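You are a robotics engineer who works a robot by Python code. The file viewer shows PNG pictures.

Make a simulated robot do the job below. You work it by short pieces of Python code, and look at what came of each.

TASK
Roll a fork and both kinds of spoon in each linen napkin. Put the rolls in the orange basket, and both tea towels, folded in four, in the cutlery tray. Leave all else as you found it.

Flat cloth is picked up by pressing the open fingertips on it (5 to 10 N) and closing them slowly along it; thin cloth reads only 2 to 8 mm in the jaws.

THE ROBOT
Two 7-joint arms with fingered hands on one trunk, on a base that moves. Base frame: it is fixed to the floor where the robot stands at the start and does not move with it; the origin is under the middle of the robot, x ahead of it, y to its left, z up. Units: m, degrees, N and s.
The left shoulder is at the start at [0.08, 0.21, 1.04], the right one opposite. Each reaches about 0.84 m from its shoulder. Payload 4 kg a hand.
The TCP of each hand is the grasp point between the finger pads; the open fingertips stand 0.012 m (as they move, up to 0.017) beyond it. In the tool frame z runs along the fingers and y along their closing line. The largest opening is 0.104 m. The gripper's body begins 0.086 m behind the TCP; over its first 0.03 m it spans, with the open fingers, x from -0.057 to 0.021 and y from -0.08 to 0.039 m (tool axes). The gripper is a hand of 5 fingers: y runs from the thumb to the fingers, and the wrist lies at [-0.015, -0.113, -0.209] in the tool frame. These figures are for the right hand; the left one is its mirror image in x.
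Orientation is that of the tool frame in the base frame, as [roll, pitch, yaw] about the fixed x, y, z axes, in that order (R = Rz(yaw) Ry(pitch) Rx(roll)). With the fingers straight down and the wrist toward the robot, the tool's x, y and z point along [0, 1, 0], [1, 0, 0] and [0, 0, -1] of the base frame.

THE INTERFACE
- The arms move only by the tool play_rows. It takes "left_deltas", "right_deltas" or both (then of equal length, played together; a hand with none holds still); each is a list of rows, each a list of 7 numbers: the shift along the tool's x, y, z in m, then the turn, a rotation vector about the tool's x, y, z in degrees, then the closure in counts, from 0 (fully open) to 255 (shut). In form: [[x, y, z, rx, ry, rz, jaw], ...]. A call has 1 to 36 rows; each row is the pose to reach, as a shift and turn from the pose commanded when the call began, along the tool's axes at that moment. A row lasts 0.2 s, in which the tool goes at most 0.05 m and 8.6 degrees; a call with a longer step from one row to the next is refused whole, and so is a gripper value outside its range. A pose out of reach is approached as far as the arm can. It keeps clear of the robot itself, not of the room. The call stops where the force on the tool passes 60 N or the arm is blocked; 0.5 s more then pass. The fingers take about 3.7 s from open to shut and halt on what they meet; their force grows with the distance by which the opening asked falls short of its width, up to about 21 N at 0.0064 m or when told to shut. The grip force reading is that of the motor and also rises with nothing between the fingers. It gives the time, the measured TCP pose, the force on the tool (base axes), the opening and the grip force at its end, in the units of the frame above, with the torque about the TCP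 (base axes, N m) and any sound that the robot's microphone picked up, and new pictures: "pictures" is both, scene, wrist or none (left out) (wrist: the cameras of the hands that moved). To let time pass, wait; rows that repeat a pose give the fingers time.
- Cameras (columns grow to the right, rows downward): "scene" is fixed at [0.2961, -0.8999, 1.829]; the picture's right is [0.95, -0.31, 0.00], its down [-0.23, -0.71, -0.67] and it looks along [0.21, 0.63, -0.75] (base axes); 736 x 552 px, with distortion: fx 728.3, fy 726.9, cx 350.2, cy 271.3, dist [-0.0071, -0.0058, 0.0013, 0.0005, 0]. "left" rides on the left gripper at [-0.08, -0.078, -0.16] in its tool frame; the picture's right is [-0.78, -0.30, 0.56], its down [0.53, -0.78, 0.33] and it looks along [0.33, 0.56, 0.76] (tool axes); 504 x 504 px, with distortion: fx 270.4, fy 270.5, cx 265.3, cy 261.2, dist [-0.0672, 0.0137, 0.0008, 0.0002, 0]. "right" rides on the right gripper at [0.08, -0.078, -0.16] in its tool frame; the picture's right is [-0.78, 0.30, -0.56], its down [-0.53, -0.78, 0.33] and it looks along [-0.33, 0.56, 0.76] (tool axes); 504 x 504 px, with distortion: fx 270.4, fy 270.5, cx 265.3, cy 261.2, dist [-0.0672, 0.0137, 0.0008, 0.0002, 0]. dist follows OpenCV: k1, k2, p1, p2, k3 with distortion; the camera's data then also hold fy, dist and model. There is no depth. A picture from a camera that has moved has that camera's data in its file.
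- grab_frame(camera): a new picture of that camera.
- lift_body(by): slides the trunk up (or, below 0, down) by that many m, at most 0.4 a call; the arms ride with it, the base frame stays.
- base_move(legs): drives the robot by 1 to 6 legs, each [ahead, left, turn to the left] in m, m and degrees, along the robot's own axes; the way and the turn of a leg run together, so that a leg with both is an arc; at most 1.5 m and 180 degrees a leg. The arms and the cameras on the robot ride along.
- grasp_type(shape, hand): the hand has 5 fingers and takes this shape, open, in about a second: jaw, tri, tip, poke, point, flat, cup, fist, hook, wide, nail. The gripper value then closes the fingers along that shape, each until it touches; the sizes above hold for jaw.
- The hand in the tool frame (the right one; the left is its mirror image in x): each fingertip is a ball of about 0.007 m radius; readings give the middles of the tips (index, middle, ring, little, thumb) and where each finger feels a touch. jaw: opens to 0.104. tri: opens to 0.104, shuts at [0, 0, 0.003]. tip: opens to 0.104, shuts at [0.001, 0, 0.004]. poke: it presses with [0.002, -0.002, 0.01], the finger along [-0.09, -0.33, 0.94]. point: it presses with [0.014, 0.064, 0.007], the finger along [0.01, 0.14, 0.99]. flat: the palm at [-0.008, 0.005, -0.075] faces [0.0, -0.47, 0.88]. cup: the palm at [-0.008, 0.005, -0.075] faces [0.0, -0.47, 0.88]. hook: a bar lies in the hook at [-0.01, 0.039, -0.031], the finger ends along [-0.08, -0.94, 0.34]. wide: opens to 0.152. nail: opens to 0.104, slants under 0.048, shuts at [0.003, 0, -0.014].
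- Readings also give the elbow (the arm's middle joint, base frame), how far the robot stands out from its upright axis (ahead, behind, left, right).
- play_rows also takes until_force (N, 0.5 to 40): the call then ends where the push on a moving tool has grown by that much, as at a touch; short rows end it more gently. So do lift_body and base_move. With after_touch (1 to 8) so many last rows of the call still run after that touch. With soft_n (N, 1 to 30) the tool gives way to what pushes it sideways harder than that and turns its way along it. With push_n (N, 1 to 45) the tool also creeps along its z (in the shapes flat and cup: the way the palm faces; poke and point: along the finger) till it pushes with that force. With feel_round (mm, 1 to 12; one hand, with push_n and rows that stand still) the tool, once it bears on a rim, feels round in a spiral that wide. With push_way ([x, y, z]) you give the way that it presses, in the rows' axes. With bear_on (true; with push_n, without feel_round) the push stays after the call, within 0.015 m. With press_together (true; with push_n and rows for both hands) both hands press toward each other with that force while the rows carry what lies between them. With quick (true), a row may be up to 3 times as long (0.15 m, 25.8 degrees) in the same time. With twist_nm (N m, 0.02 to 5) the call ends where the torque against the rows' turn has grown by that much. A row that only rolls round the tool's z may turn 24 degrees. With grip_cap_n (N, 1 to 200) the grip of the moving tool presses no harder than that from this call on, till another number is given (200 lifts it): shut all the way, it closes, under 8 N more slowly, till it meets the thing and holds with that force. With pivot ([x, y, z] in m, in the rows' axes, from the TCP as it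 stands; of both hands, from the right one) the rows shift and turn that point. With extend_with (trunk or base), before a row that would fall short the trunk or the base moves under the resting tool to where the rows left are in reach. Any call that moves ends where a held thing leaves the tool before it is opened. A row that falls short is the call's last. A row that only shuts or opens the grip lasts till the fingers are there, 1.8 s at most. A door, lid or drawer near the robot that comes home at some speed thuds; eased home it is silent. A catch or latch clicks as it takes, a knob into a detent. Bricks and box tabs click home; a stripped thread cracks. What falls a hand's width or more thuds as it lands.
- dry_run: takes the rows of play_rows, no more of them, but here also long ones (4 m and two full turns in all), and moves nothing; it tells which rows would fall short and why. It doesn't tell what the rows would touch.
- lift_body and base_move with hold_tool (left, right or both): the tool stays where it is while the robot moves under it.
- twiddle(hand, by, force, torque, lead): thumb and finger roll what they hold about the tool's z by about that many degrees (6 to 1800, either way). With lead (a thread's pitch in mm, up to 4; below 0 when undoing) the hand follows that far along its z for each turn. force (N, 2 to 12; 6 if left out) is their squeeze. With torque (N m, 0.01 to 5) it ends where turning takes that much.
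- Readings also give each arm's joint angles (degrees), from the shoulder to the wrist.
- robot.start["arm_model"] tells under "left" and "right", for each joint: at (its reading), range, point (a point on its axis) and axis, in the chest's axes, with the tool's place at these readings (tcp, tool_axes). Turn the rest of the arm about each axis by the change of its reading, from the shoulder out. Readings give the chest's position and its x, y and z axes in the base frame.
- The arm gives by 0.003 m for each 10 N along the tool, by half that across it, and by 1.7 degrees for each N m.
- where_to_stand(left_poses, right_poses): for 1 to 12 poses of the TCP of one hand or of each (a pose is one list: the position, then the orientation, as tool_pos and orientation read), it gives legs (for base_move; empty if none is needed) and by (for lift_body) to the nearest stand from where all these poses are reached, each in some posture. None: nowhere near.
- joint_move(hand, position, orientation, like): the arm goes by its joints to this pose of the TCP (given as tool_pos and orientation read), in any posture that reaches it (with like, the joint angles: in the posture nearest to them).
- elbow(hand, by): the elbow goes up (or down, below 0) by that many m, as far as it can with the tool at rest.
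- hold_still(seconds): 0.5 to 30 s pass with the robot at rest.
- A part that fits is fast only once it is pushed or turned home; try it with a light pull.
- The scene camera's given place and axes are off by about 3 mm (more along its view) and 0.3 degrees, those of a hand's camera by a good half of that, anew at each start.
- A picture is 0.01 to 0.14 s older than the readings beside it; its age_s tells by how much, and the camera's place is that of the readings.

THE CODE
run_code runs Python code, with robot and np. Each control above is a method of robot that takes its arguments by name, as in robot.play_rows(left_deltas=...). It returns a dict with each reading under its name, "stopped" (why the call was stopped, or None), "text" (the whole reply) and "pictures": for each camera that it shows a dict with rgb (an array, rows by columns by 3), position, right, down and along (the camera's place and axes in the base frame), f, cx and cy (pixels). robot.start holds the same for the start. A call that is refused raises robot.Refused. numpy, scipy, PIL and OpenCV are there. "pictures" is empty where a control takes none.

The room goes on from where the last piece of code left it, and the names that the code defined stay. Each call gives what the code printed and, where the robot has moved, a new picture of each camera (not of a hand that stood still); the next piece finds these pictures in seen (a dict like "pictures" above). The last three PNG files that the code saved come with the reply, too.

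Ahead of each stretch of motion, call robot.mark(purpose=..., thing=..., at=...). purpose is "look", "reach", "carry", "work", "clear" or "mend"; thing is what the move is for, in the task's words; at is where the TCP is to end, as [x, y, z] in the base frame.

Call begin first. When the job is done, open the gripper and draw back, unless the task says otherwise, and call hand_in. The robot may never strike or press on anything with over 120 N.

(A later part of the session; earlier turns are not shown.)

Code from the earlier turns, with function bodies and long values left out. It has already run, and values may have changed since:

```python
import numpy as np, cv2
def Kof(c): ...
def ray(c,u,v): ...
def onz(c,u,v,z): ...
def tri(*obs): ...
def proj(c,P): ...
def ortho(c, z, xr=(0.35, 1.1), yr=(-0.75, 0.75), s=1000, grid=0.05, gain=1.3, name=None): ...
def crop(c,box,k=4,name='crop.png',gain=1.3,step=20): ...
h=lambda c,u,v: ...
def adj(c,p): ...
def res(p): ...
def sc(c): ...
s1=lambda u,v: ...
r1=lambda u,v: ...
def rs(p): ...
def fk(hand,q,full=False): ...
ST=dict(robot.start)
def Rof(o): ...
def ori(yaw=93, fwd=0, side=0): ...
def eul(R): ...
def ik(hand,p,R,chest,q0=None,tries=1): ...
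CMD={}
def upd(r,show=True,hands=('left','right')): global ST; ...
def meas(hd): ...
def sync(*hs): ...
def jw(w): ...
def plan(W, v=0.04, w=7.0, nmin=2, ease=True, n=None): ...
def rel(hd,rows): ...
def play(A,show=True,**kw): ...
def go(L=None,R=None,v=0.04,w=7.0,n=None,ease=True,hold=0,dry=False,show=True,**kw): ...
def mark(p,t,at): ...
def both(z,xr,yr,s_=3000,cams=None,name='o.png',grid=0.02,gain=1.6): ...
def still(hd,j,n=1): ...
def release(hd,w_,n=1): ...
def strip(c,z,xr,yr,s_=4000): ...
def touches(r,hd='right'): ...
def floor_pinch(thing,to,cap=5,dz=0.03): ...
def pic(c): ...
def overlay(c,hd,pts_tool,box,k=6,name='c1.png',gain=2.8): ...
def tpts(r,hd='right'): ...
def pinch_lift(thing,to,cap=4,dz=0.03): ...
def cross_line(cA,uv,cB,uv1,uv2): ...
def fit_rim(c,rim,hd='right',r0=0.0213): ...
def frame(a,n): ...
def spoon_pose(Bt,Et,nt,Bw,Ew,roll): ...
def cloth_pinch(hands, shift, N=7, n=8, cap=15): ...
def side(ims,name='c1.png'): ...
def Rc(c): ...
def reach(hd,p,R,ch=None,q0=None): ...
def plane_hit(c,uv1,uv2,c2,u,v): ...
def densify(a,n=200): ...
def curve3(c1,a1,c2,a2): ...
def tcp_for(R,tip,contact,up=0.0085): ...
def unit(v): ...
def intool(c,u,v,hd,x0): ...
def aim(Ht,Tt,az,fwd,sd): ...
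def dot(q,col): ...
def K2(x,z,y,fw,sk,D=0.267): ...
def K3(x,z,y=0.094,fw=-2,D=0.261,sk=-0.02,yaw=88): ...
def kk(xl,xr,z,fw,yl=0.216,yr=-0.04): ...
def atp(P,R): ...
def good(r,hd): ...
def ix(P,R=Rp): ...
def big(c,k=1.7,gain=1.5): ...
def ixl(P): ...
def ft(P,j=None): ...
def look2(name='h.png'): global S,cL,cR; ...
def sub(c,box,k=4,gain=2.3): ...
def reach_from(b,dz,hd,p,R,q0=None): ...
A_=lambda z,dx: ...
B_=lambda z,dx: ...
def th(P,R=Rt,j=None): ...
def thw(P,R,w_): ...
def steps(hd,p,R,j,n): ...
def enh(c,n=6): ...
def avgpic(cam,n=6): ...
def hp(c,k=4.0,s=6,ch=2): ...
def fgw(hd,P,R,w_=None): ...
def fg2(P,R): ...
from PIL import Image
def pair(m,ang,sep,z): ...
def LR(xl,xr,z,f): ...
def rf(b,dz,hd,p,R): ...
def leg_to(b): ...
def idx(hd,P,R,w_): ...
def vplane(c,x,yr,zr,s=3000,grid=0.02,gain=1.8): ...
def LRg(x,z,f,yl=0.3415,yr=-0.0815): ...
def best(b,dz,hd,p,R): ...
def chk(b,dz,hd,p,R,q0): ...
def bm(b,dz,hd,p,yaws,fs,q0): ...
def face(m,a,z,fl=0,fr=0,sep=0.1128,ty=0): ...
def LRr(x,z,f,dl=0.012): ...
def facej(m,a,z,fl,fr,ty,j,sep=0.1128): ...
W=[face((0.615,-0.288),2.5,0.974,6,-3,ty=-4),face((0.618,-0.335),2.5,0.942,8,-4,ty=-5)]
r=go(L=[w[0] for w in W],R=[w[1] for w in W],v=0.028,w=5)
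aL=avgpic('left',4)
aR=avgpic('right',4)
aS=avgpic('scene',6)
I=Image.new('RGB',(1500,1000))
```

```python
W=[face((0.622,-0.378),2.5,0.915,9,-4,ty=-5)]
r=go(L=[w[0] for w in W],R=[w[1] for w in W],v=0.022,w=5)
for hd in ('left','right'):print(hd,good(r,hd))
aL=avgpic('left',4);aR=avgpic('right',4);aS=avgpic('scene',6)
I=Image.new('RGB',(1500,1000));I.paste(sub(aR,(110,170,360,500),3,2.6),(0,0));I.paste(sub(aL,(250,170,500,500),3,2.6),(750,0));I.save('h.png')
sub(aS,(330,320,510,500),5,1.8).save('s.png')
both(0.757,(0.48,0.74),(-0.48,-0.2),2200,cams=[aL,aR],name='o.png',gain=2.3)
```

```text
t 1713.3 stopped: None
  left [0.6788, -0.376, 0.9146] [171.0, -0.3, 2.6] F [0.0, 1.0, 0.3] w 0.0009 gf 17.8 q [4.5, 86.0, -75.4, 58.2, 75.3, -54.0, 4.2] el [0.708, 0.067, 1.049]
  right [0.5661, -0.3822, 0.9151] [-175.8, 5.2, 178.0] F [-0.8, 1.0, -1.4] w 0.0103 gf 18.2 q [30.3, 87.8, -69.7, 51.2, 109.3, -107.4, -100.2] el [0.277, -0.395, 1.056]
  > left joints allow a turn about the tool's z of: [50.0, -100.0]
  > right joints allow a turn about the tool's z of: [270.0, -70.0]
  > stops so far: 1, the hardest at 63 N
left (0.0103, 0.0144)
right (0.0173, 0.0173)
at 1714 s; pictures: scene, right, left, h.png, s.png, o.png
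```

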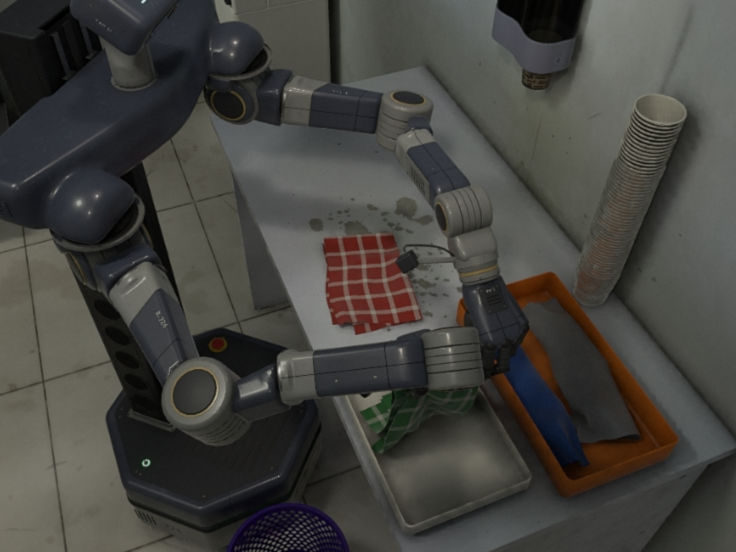

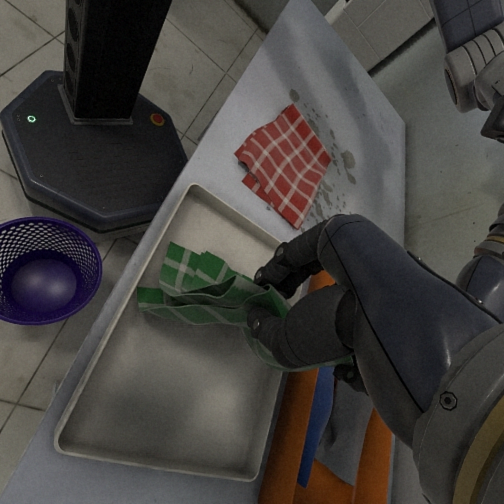

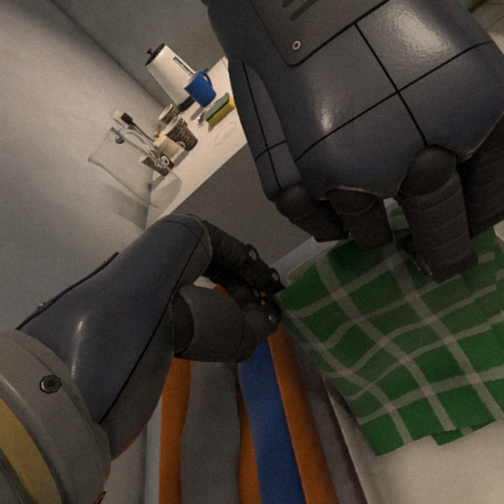

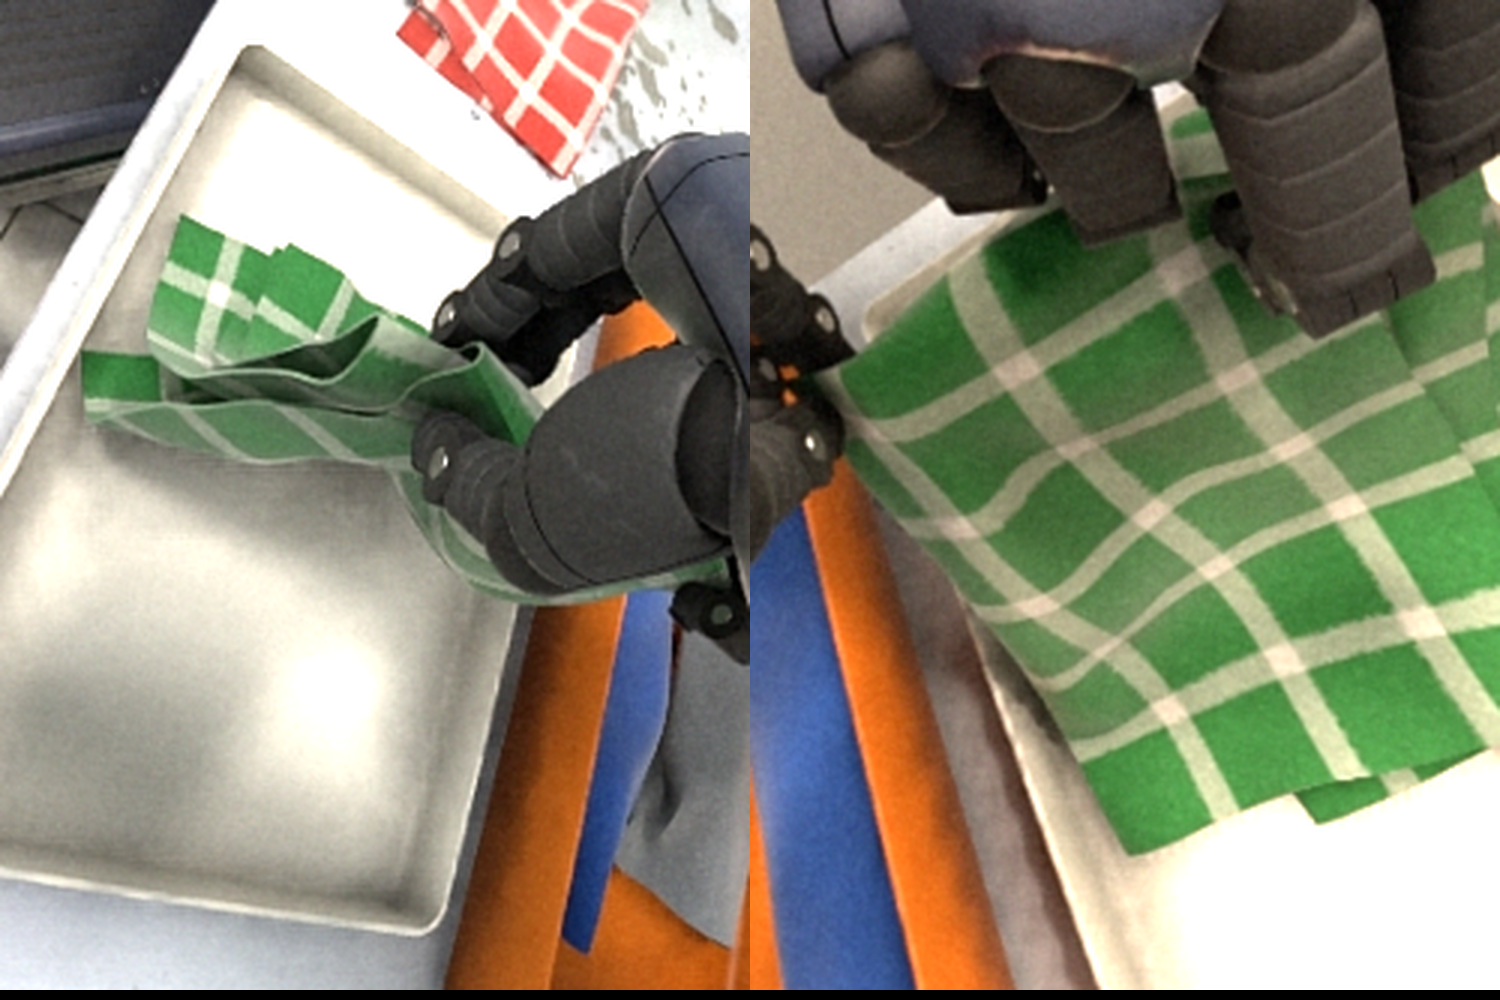

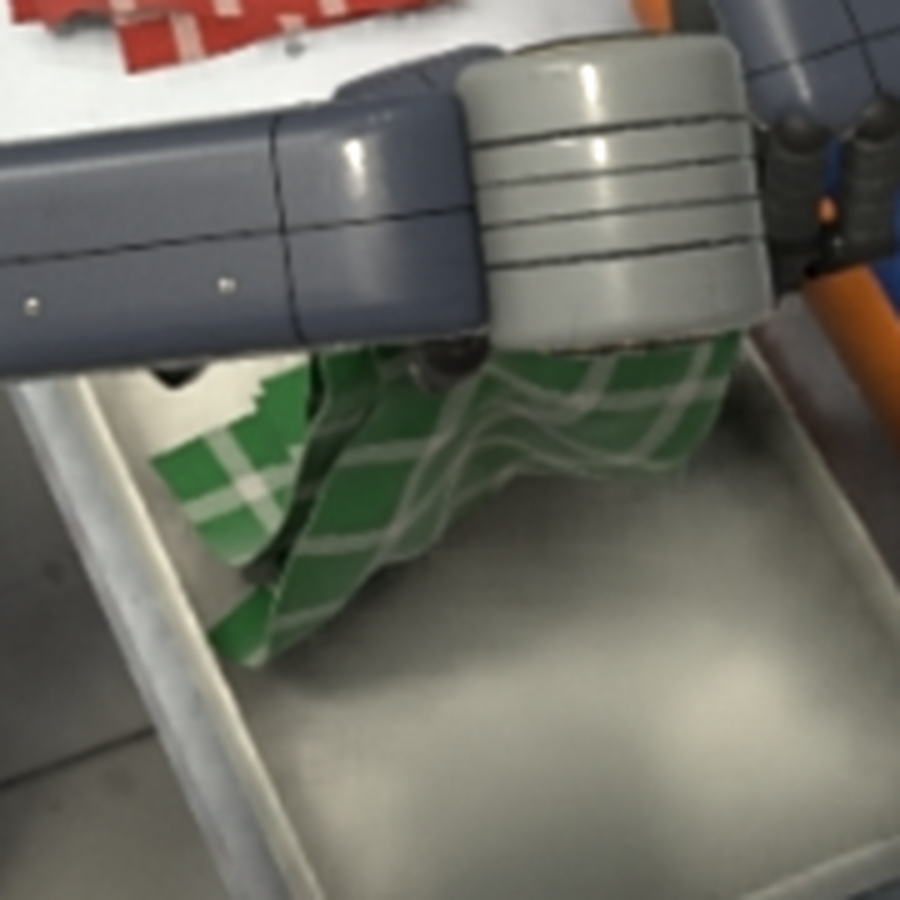

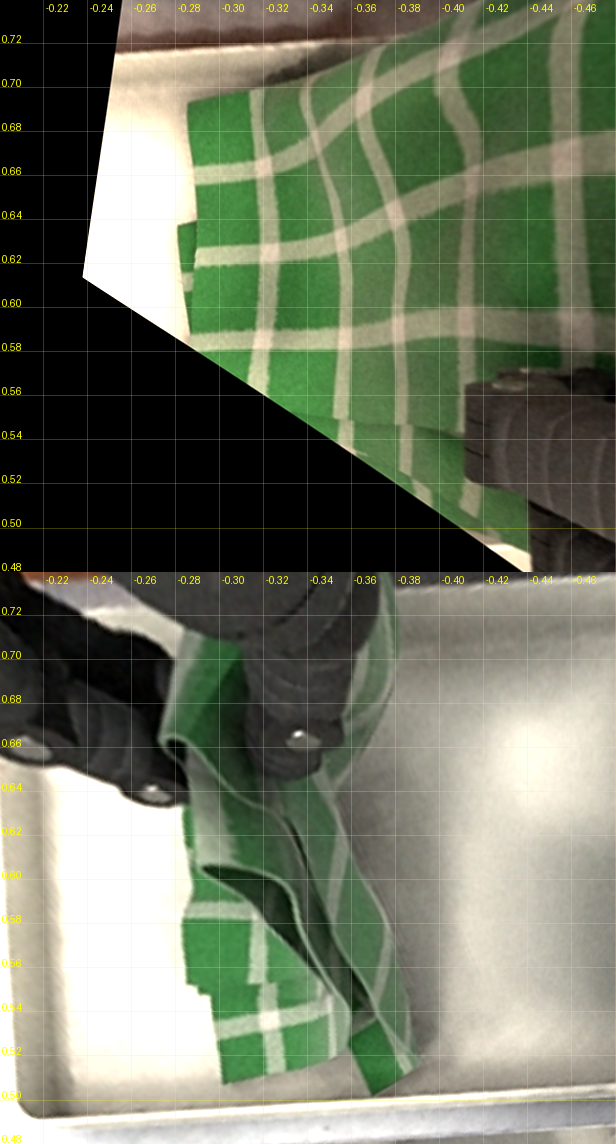

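```python
mark('mend','green tea towel',[0.645,-0.275,1.05])
W=[face((0.616,-0.33),2.5,0.955,7,-3,ty=-5),face((0.608,-0.275),0,0.99,4,-1,ty=-3)]
r=go(L=[w[0] for w in W],R=[w[1] for w in W],v=0.025,w=5,show=False)
r=robot.lift_body(by=0.062);upd(r);sync()
for hd in ('left','right'):print(hd,good(r,hd))
W=[face((0.604,-0.262),-19,1.05,2,0,ty=-1.5),face((0.60,-0.25),-38.6,1.05,0,0,ty=0)]
r=go(L=[w[0] for w in W],R=[w[1] for w in W],v=0.025,w=5,dry=True)
```

```text
t 1717.0 stopped: None
  left [0.6654, -0.2758, 1.051] [176.0, 0.0, -0.1] F [-1.3, 0.4, -0.5] w 0.0009 gf 17.7 q [18.1, 93.6, -70.2, 77.1, 83.3, -69.4, 8.2] el [0.738, 0.131, 1.15]
  right [0.552, -0.2768, 1.0519] [-178.8, 5.2, 177.3] F [-1.2, 2.2, -1.4] w 0.0103 gf 18.4 q [32.2, 91.5, -64.1, 71.4, 119.6, -104.9, -76.9] el [0.268, -0.398, 1.137]
  > stops so far: 1, the hardest at 63 N
left (0.0116, 0.0144)
right (0.0173, 0.0173)
10 rows; every row is in reach
left fingertips at the last pose, as now bent (base frame): [[0.628, -0.288, 1.046], [0.65, -0.291, 1.051], [0.666, -0.296, 1.116], [0.676, -0.303, 1.122], [0.642, -0.285, 1.051]]
right fingertips at the last pose, as now bent (base frame): [[0.557, -0.201, 1.047], [0.57, -0.211, 1.048], [0.568, -0.23, 1.117], [0.576, -0.238, 1.123], [0.553, -0.217, 1.05]]
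at 1717 s; pictures: scene, right, left
```

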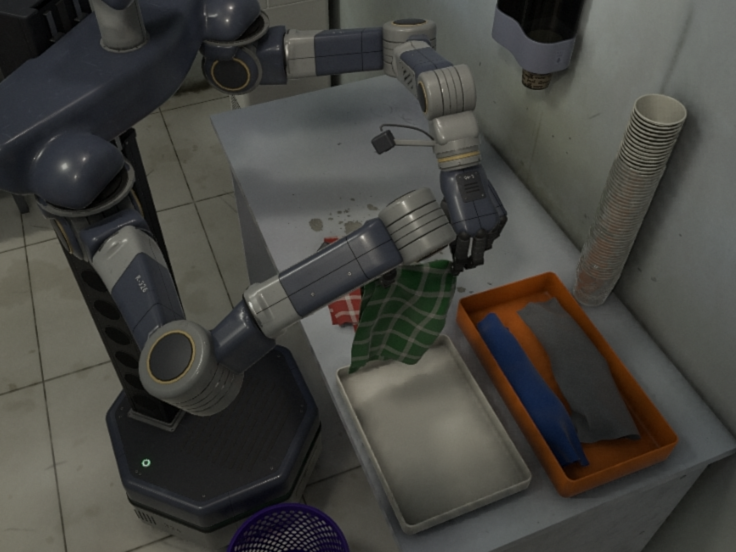

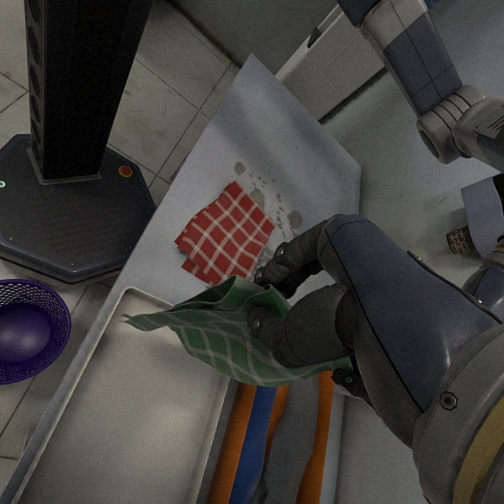

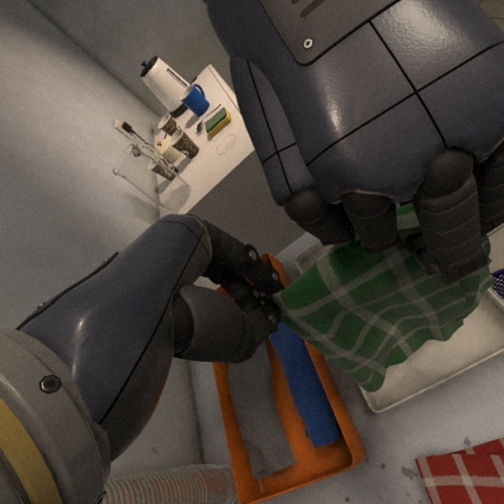

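```python
mark('mend','green tea towel',[0.66,0.27,1.05])
r=robot.base_move(legs=[leg_to((0.105,0.33,0))]);upd(r);sync()
print(good(r,'left'),good(r,'right'),ST['robot x, y, heading'])
W1=[face((0.61,0.22),19,1.035,2,0,ty=-1.5),face((0.605,0.185),0,1.005,2,0,ty=0)]
W2=[face((0.605,0.215),0,0.98,1,1,ty=0),face((0.605,0.29),0,0.945,0,2,ty=0)]
W3=[face((0.605,0.365),0,0.872,-1,4,ty=0),face((0.605,0.43),0,0.80,-3,6,ty=0),face((0.605,0.455),0,0.772,-3,6,ty=0)]
W=W1+W2+W3
r=go(L=[w[0] for w in W],R=[w[1] for w in W],v=0.025,w=5,dry=True)
```

```text
t 1719.8 stopped: None
  left [0.6625, 0.2814, 1.0518] [176.0, 0.0, 38.2] F [-1.7, 0.3, 0.2] w 0.0009 gf 18.2 q [18.1, 93.7, -70.1, 77.3, 83.3, -69.4, 8.2] el [0.468, 0.646, 1.15]
  right [0.5744, 0.2107, 1.0523] [-178.8, 5.2, -144.5] F [0.6, 0.4, -0.7] w 0.0075 gf 18.0 q [32.2, 91.5, -64.0, 71.5, 119.6, -104.8, -76.8] el [0.427, -0.06, 1.137]
  > stops so far: 1, the hardest at 63 N
(0.0116, 0.0144) (0.0163, 0.0163) [0.1059, 0.3263, -0.6]
25 rows; every row is in reach
left fingertips at the last pose, as now bent (base frame): [[0.651, 0.443, 0.766], [0.671, 0.454, 0.772], [0.686, 0.457, 0.837], [0.698, 0.457, 0.843], [0.66, 0.454, 0.772]]
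right fingertips at the last pose, as now bent (base frame): [[0.54, 0.466, 0.768], [0.557, 0.466, 0.769], [0.568, 0.444, 0.838], [0.579, 0.441, 0.843], [0.546, 0.451, 0.77]]
at 1720 s; pictures: scene, right, left
```

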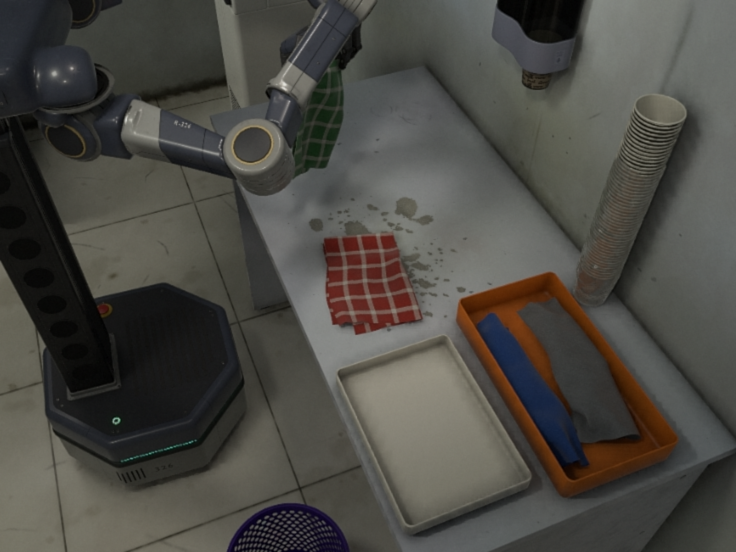

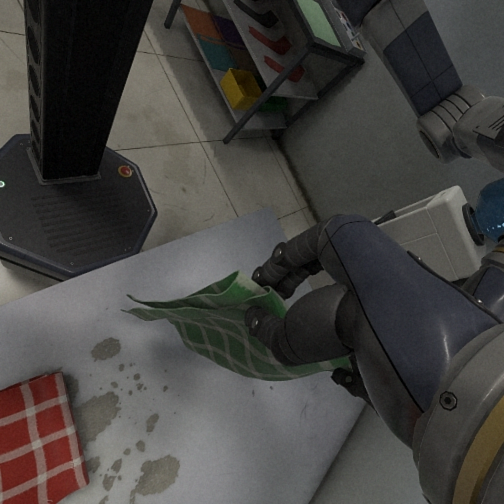

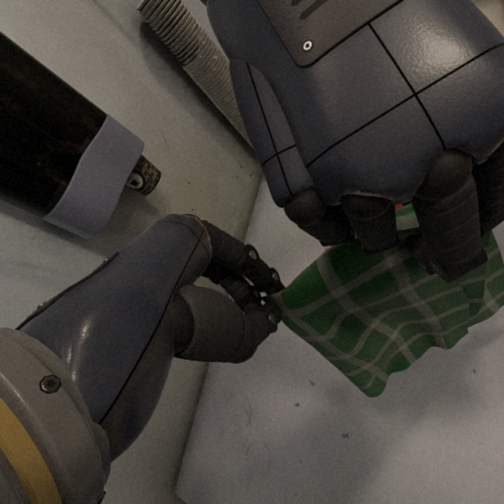

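```python
mark('mend','green tea towel',[0.671,0.455,0.772])
W1=[face((0.615,0.22),19,1.035,2,0,ty=-1.5),face((0.615,0.185),0,1.005,2,0,ty=0)]
W2=[face((0.615,0.215),0,0.98,1,1,ty=0),face((0.615,0.295),0,0.943,0,2,ty=0)]
W=W1+W2
r=go(L=[w[0] for w in W],R=[w[1] for w in W],v=0.028,w=5)
for hd in ('left','right'):print(hd,good(r,hd))
aL=avgpic('left',4);aR=avgpic('right',4);aS=avgpic('scene',6)
I=Image.new('RGB',(1500,1000));I.paste(sub(aR,(110,170,360,500),3,2.6),(0,0));I.paste(sub(aL,(250,170,500,500),3,2.6),(750,0));I.save('h.png')
sub(aS,(240,60,420,240),5,1.8).save('s.png')
```

```text
t 1723.5 stopped: None
  left [0.671, 0.2949, 0.9425] [180.0, -0.1, 0.0] F [-0.7, -0.4, 1.2] w 0.0007 gf 18.5 q [11.9, 80.7, -67.9, 56.2, 97.2, -77.8, -49.3] el [0.473, 0.613, 1.081]
  right [0.5583, 0.2944, 0.943] [178.2, 5.2, 179.9] F [-0.1, -0.7, -1.7] w 0.0075 gf 17.8 q [36.9, 78.6, -76.7, 96.1, 97.7, -69.3, -36.8] el [0.405, -0.077, 1.074]
  > left joints allow a turn about the tool's z of: [40.0, -100.0]
  > right joints allow a turn about the tool's z of: [190.0, -110.0]
  > stops so far: 1, the hardest at 63 N
left (0.0116, 0.0144)
right (0.0169, 0.0169)
at 1724 s; pictures: scene, right, left, h.png, s.png
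```

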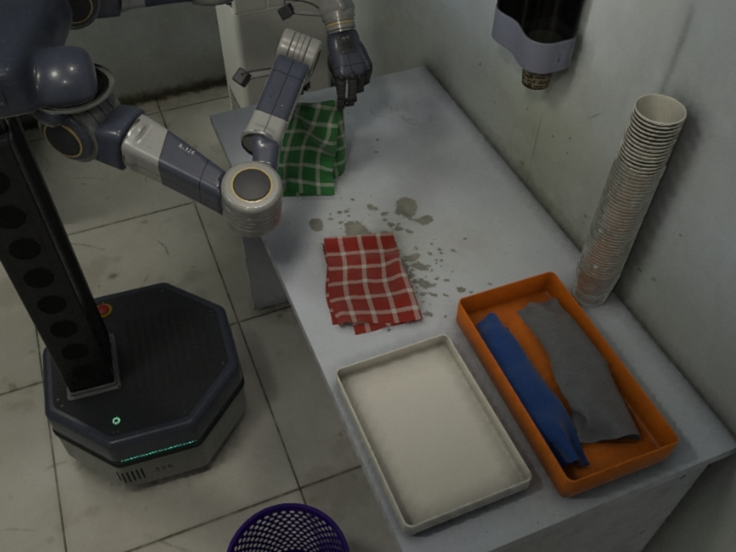

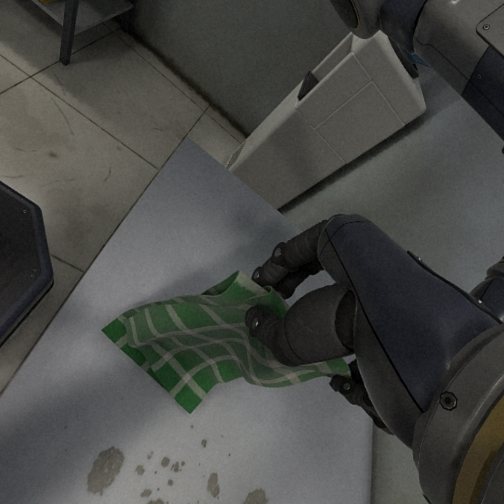

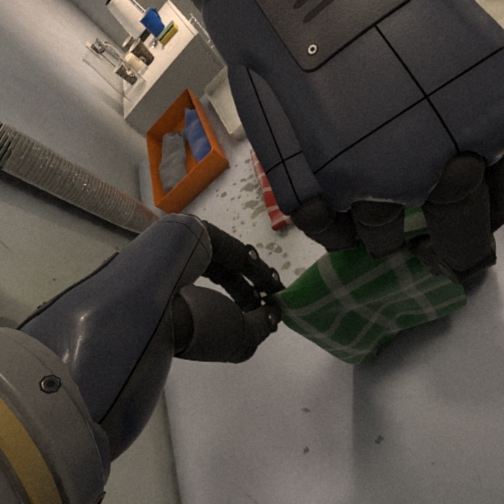

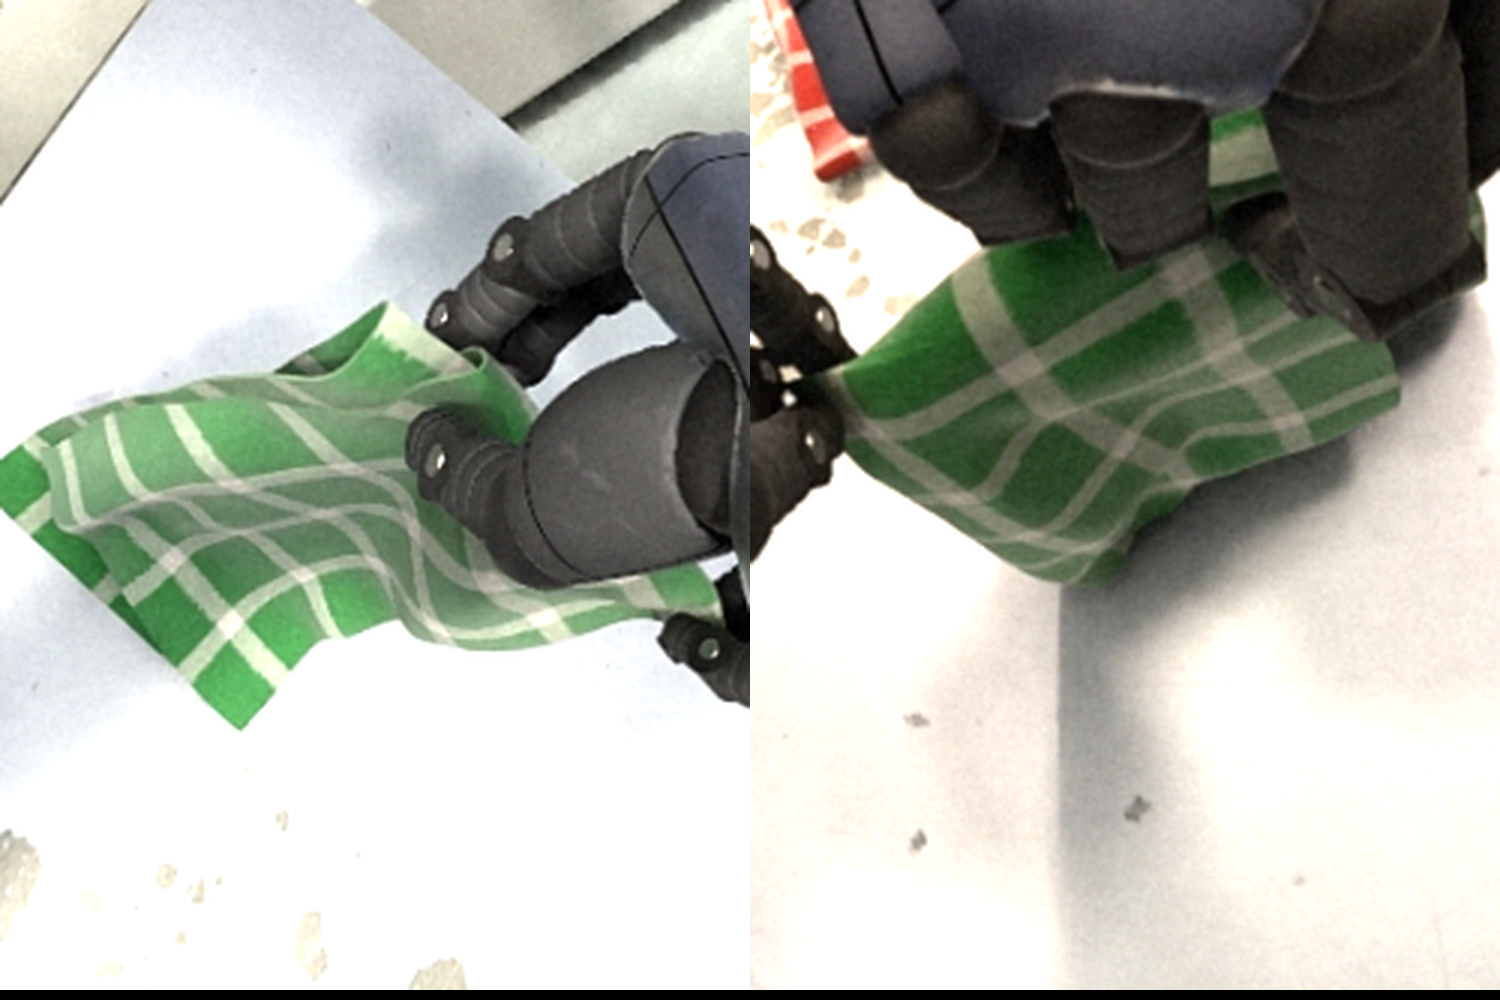

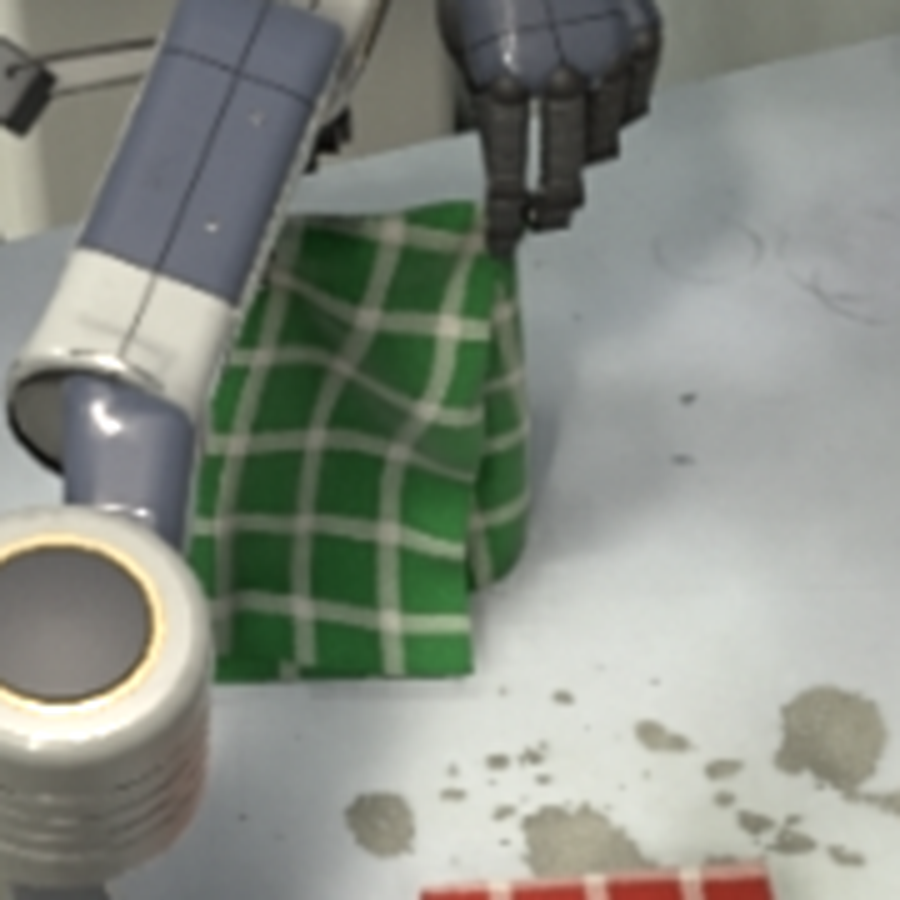

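```python
W=[face((0.615,0.372),0,0.875,-1,4,ty=0)]
r=go(L=[w[0] for w in W],R=[w[1] for w in W],v=0.028,w=5)
for hd in ('left','right'):print(hd,good(r,hd))
aL=avgpic('left',4);aR=avgpic('right',4);aS=avgpic('scene',6)
I=Image.new('RGB',(1500,1000));I.paste(sub(aR,(60,170,310,500),3,2.6),(0,0));I.paste(sub(aL,(250,170,500,500),3,2.6),(750,0));I.save('h.png')
sub(aS,(240,60,420,240),5,1.8).save('s.png')
```

```text
t 1727.3 stopped: None
  left [0.671, 0.372, 0.8748] [-179.0, 0.0, 0.0] F [-0.1, -0.4, 0.1] w 0.0007 gf 17.7 q [22.4, 72.8, -70.8, 59.8, 95.5, -77.0, -58.2] el [0.445, 0.661, 1.043]
  right [0.5581, 0.3724, 0.8744] [176.0, 4.9, 179.9] F [0.5, -0.2, -0.9] w 0.0075 gf 17.9 q [26.0, 71.2, -83.8, 90.5, 88.1, -58.0, -33.8] el [0.429, -0.027, 1.039]
  > left joints allow a turn about the tool's z of: [50.0, -100.0]
  > right joints allow a turn about the tool's z of: [180.0, -120.0]
  > stops so far: 1, the hardest at 63 N
left (0.0116, 0.0144)
right (0.0169, 0.0169)
at 1727 s; pictures: scene, right, left, h.png, s.png
```

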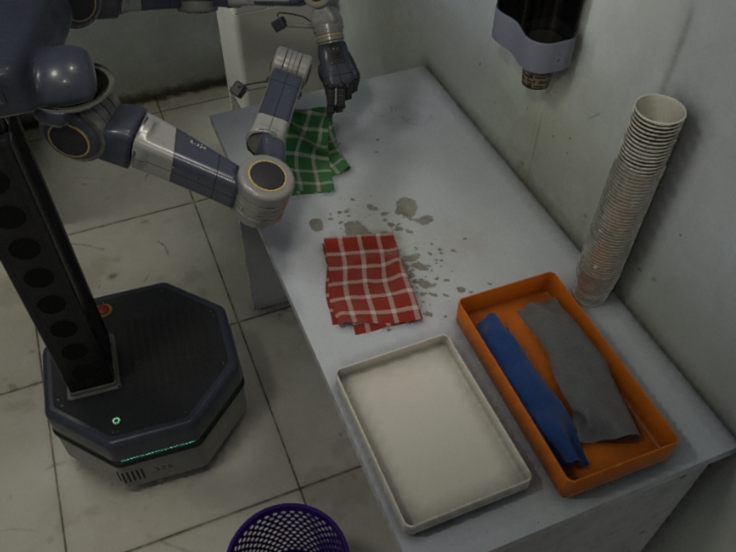

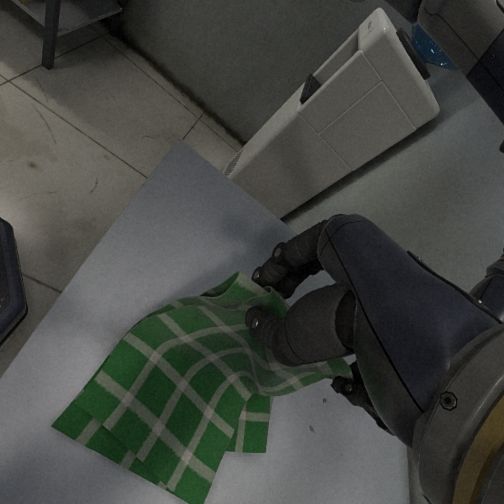

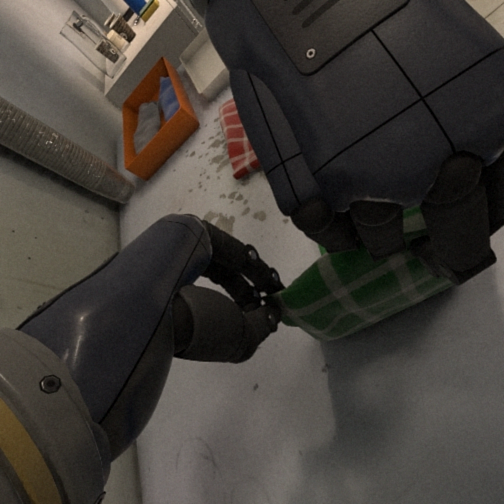

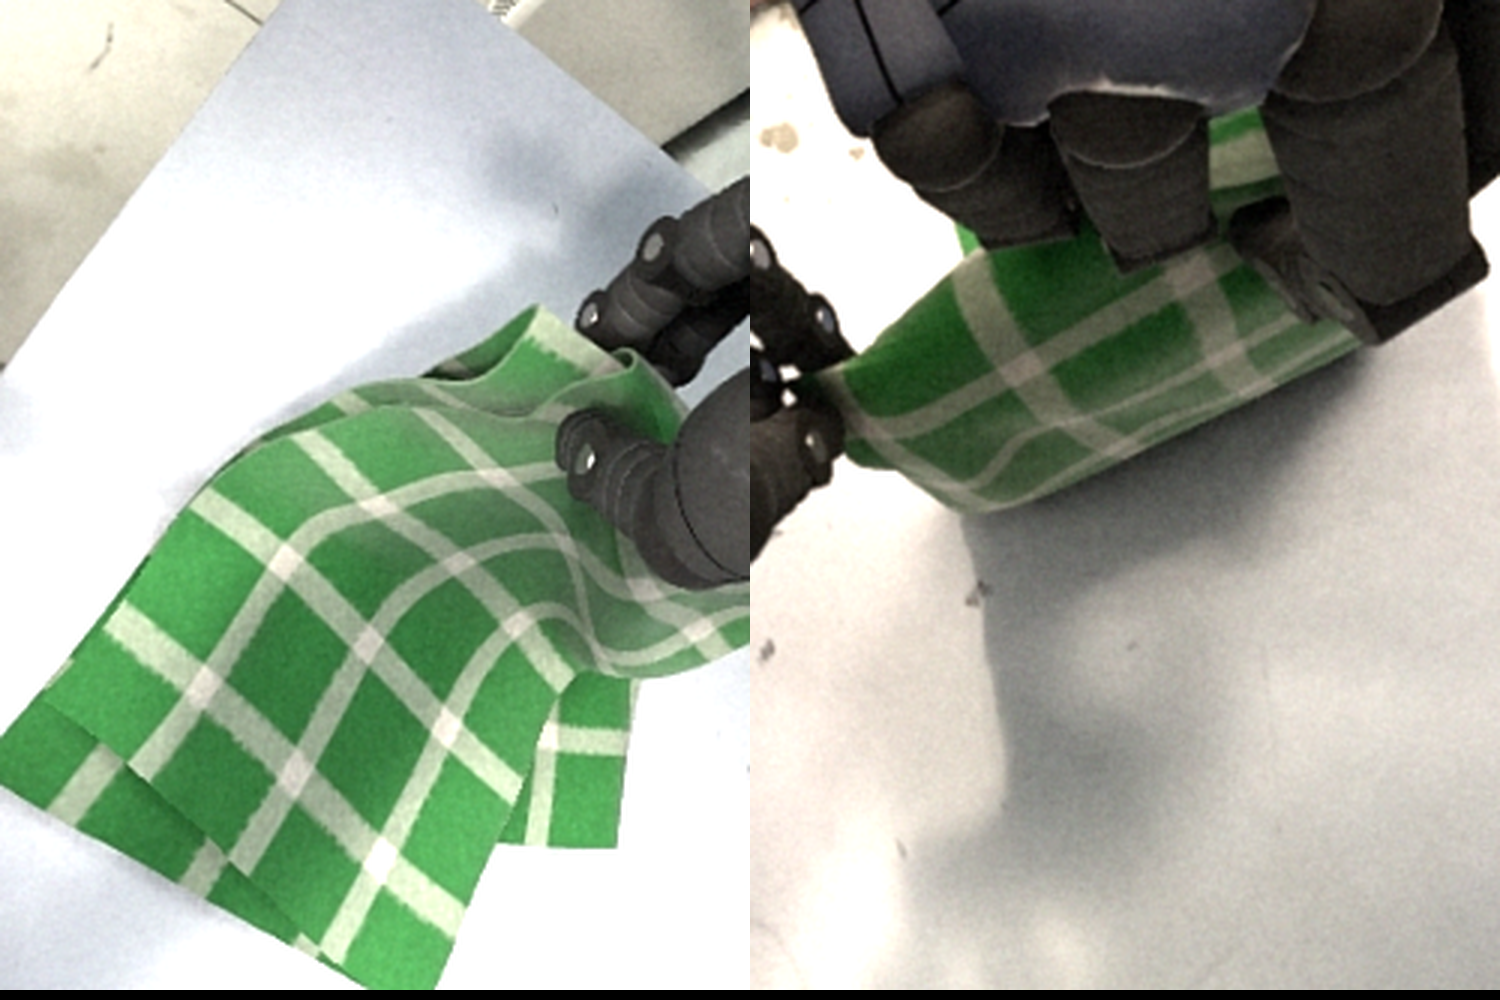

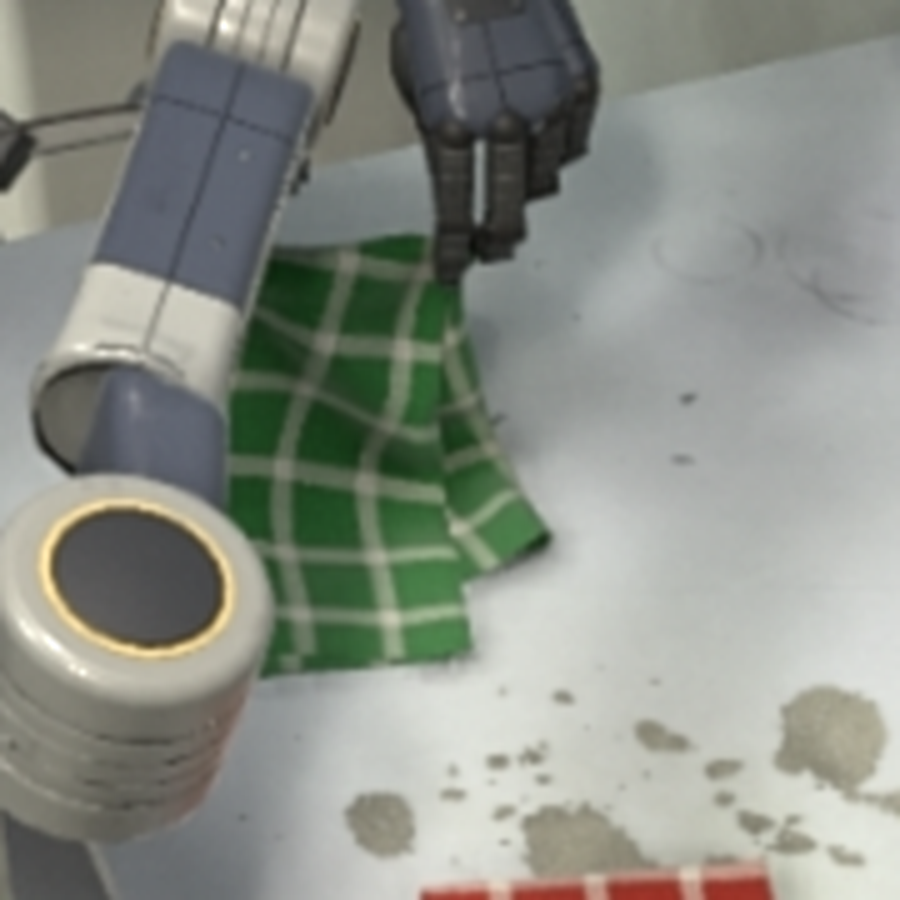

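```python
W=[face((0.615,0.44),0,0.803,-3,6,ty=0),face((0.615,0.468),0,0.773,-3,6,ty=0)]
r=go(L=[w[0] for w in W],R=[w[1] for w in W],v=0.022,w=5)
mark('clear','green tea towel',[0.671,0.42,0.85])
A={}
for hd in ('left','right'):
    p,R=CMD[hd]
    A[hd]=[(p+np.array([0,0.002,0.001])*(i+1),R,255+(jw(0.034)-255)*(i+1)/3) for i in range(3)]
    A[hd]+=[A[hd][-1]]*2
r=play(A,show=False)
W=[face((0.615,0.474),0,0.82,-3,6,ty=0),face((0.615,0.39),0,0.86,0,2,ty=0)]
r=go(L=[w[0] for w in W],R=[w[1] for w in W],v=0.025)
aL=avgpic('left',4);aR=avgpic('right',4);aS=avgpic('scene',6)
both(0.755,(0.46,0.76),(0.15,0.56),1800,cams=[aS,aR,aL],name='o.png',gain=2.0)
```

```text
t 1730.3 stopped: None
  left [0.6713, 0.4687, 0.7729] [-177.1, 0.0, -0.1] F [-1.9, -0.4, 1.6] w 0.0007 gf 18.1 q [31.2, 63.8, -74.5, 53.3, 93.0, -75.4, -75.6] el [0.408, 0.69, 1.001]
  right [0.5586, 0.4681, 0.7727] [174.2, 5.0, 179.8] F [0.3, -0.4, 0.7] w 0.0075 gf 17.9 q [8.6, 61.4, -87.6, 72.9, 81.1, -44.2, -36.1] el [0.441, 0.055, 0.994]
  > left joints allow a turn about the tool's z of: [50.0, -100.0]
  > right joints allow a turn about the tool's z of: [170.0, -90.0]
  > stops so far: 1, the hardest at 63 N
t 1734.4 stopped: None
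  left [0.6715, 0.3896, 0.8605] [179.9, -0.3, 0.0] F [-1.7, 0.3, -0.2] w 0.0332 gf 0.0 q [25.1, 70.8, -71.0, 60.0, 95.8, -76.6, -61.6] el [0.436, 0.671, 1.033]
  right [0.5581, 0.3898, 0.8594] [177.9, 5.0, 179.7] F [-0.1, 1.0, -1.6] w 0.0356 gf 0.1 q [21.8, 71.0, -85.1, 88.2, 85.1, -57.0, -30.9] el [0.439, -0.009, 1.039]
  > left joints allow a turn about the tool's z of: [60.0, -100.0]
  > right joints allow a turn about the tool's z of: [190.0, -110.0]
  > stops so far: 1, the hardest at 63 N
at 1734 s; pictures: scene, right, left, o.png
```

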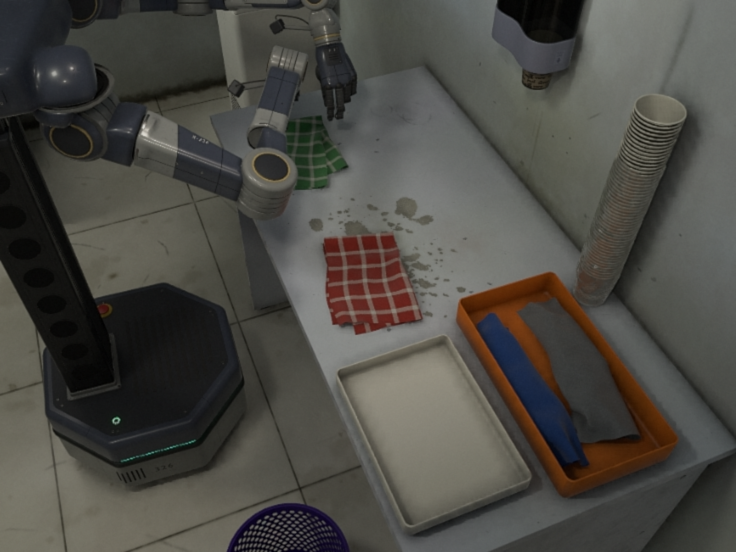

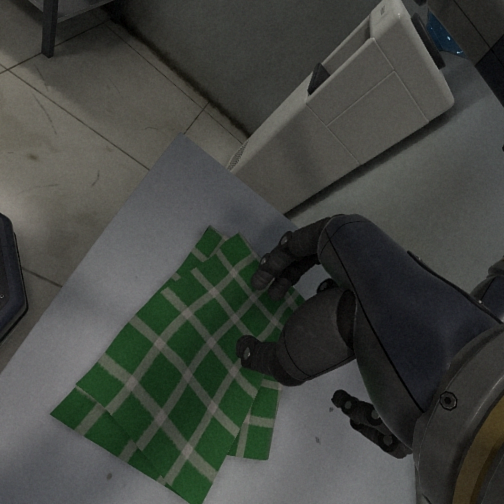

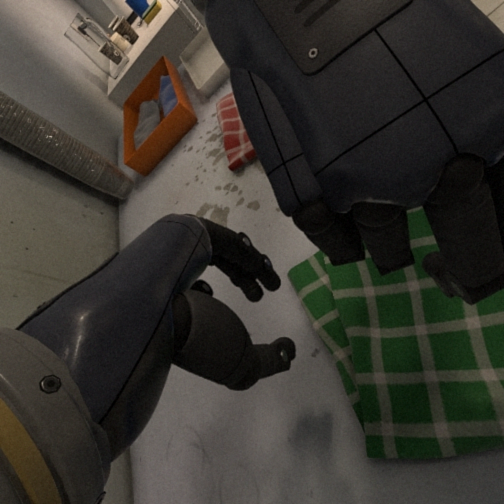

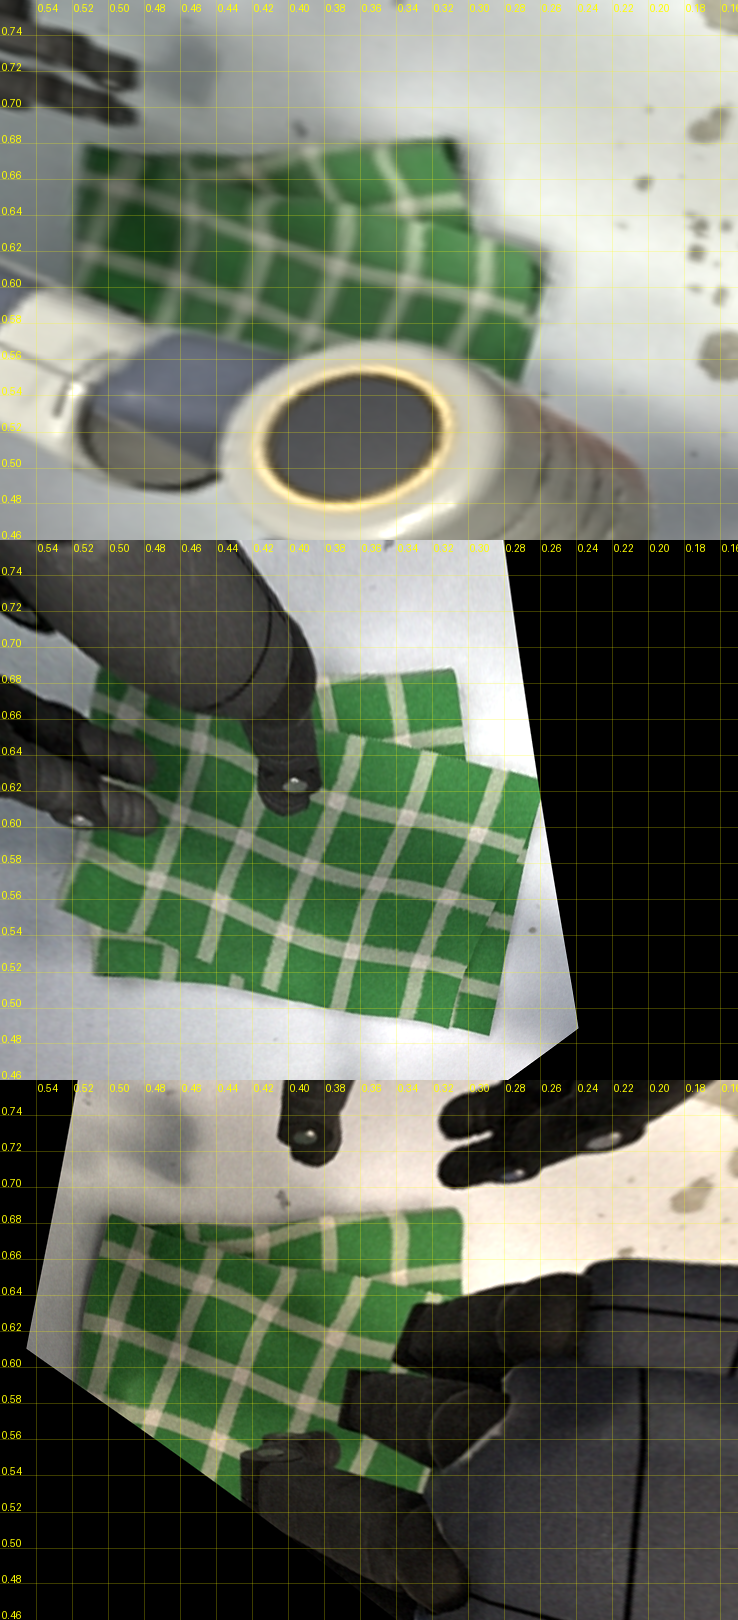

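```python
mark('reach','green tea towel',[0.611,0.281,0.768])
RLg=ori(-15,0,0);RRg=ori(165,0,-2)
WL=[([0.63,0.30,0.83],ori(-11,0),jw(0.024)),([0.611,0.281,0.783],RLg,jw(0.022))]
WR=[([0.517,0.34,0.83],ori(169,0,-3),jw(0.03)),([0.501,0.330,0.783],RRg,jw(0.03))]
r=go(L=WL,R=WR,v=0.025,dry=True)
r=go(L=WL,R=WR,v=0.025)
aL=avgpic('left',4);aR=avgpic('right',4);aS=avgpic('scene',6)
I=Image.new('RGB',(1500,1000));I.paste(sub(aR,(150,170,400,500),3,2.8),(0,0));I.paste(sub(aL,(200,170,450,500),3,2.8),(750,0));I.save('h.png')
both(0.754,(0.46,0.72),(0.22,0.42),2600,cams=[aR,aL],name='o.png',gain=2.4)
```

```text
9 rows; every row is in reach
left fingertips at the last pose, as now bent (base frame): [[0.596, 0.26, 0.779], [0.613, 0.255, 0.779], [0.637, 0.281, 0.839], [0.648, 0.279, 0.845], [0.617, 0.305, 0.78]]
right fingertips at the last pose, as now bent (base frame): [[0.5, 0.355, 0.778], [0.516, 0.35, 0.78], [0.521, 0.317, 0.838], [0.532, 0.312, 0.846], [0.495, 0.305, 0.779]]
t 1737.4 stopped: None
  left [0.6116, 0.281, 0.7828] [180.0, 0.1, -15.0] F [-1.0, -0.2, 1.0] w 0.0224 gf 0.0 q [10.9, 63.0, -74.0, 56.5, 93.0, -71.5, -68.6] el [0.445, 0.604, 0.997]
  right [0.5011, 0.329, 0.7823] [179.8, 2.1, 165.0] F [-0.1, 0.2, -0.3] w 0.031 gf 0.0 q [38.9, 61.6, -101.0, 103.3, 63.4, -49.8, -9.7] el [0.377, -0.067, 0.999]
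  > left joints allow a turn about the tool's z of: [50.0, -90.0]
  > right joints allow a turn about the tool's z of: [110.0, -80.0]
  > stops so far: 1, the hardest at 63 N
at 1737 s; pictures: scene, right, left, h.png, o.png
```

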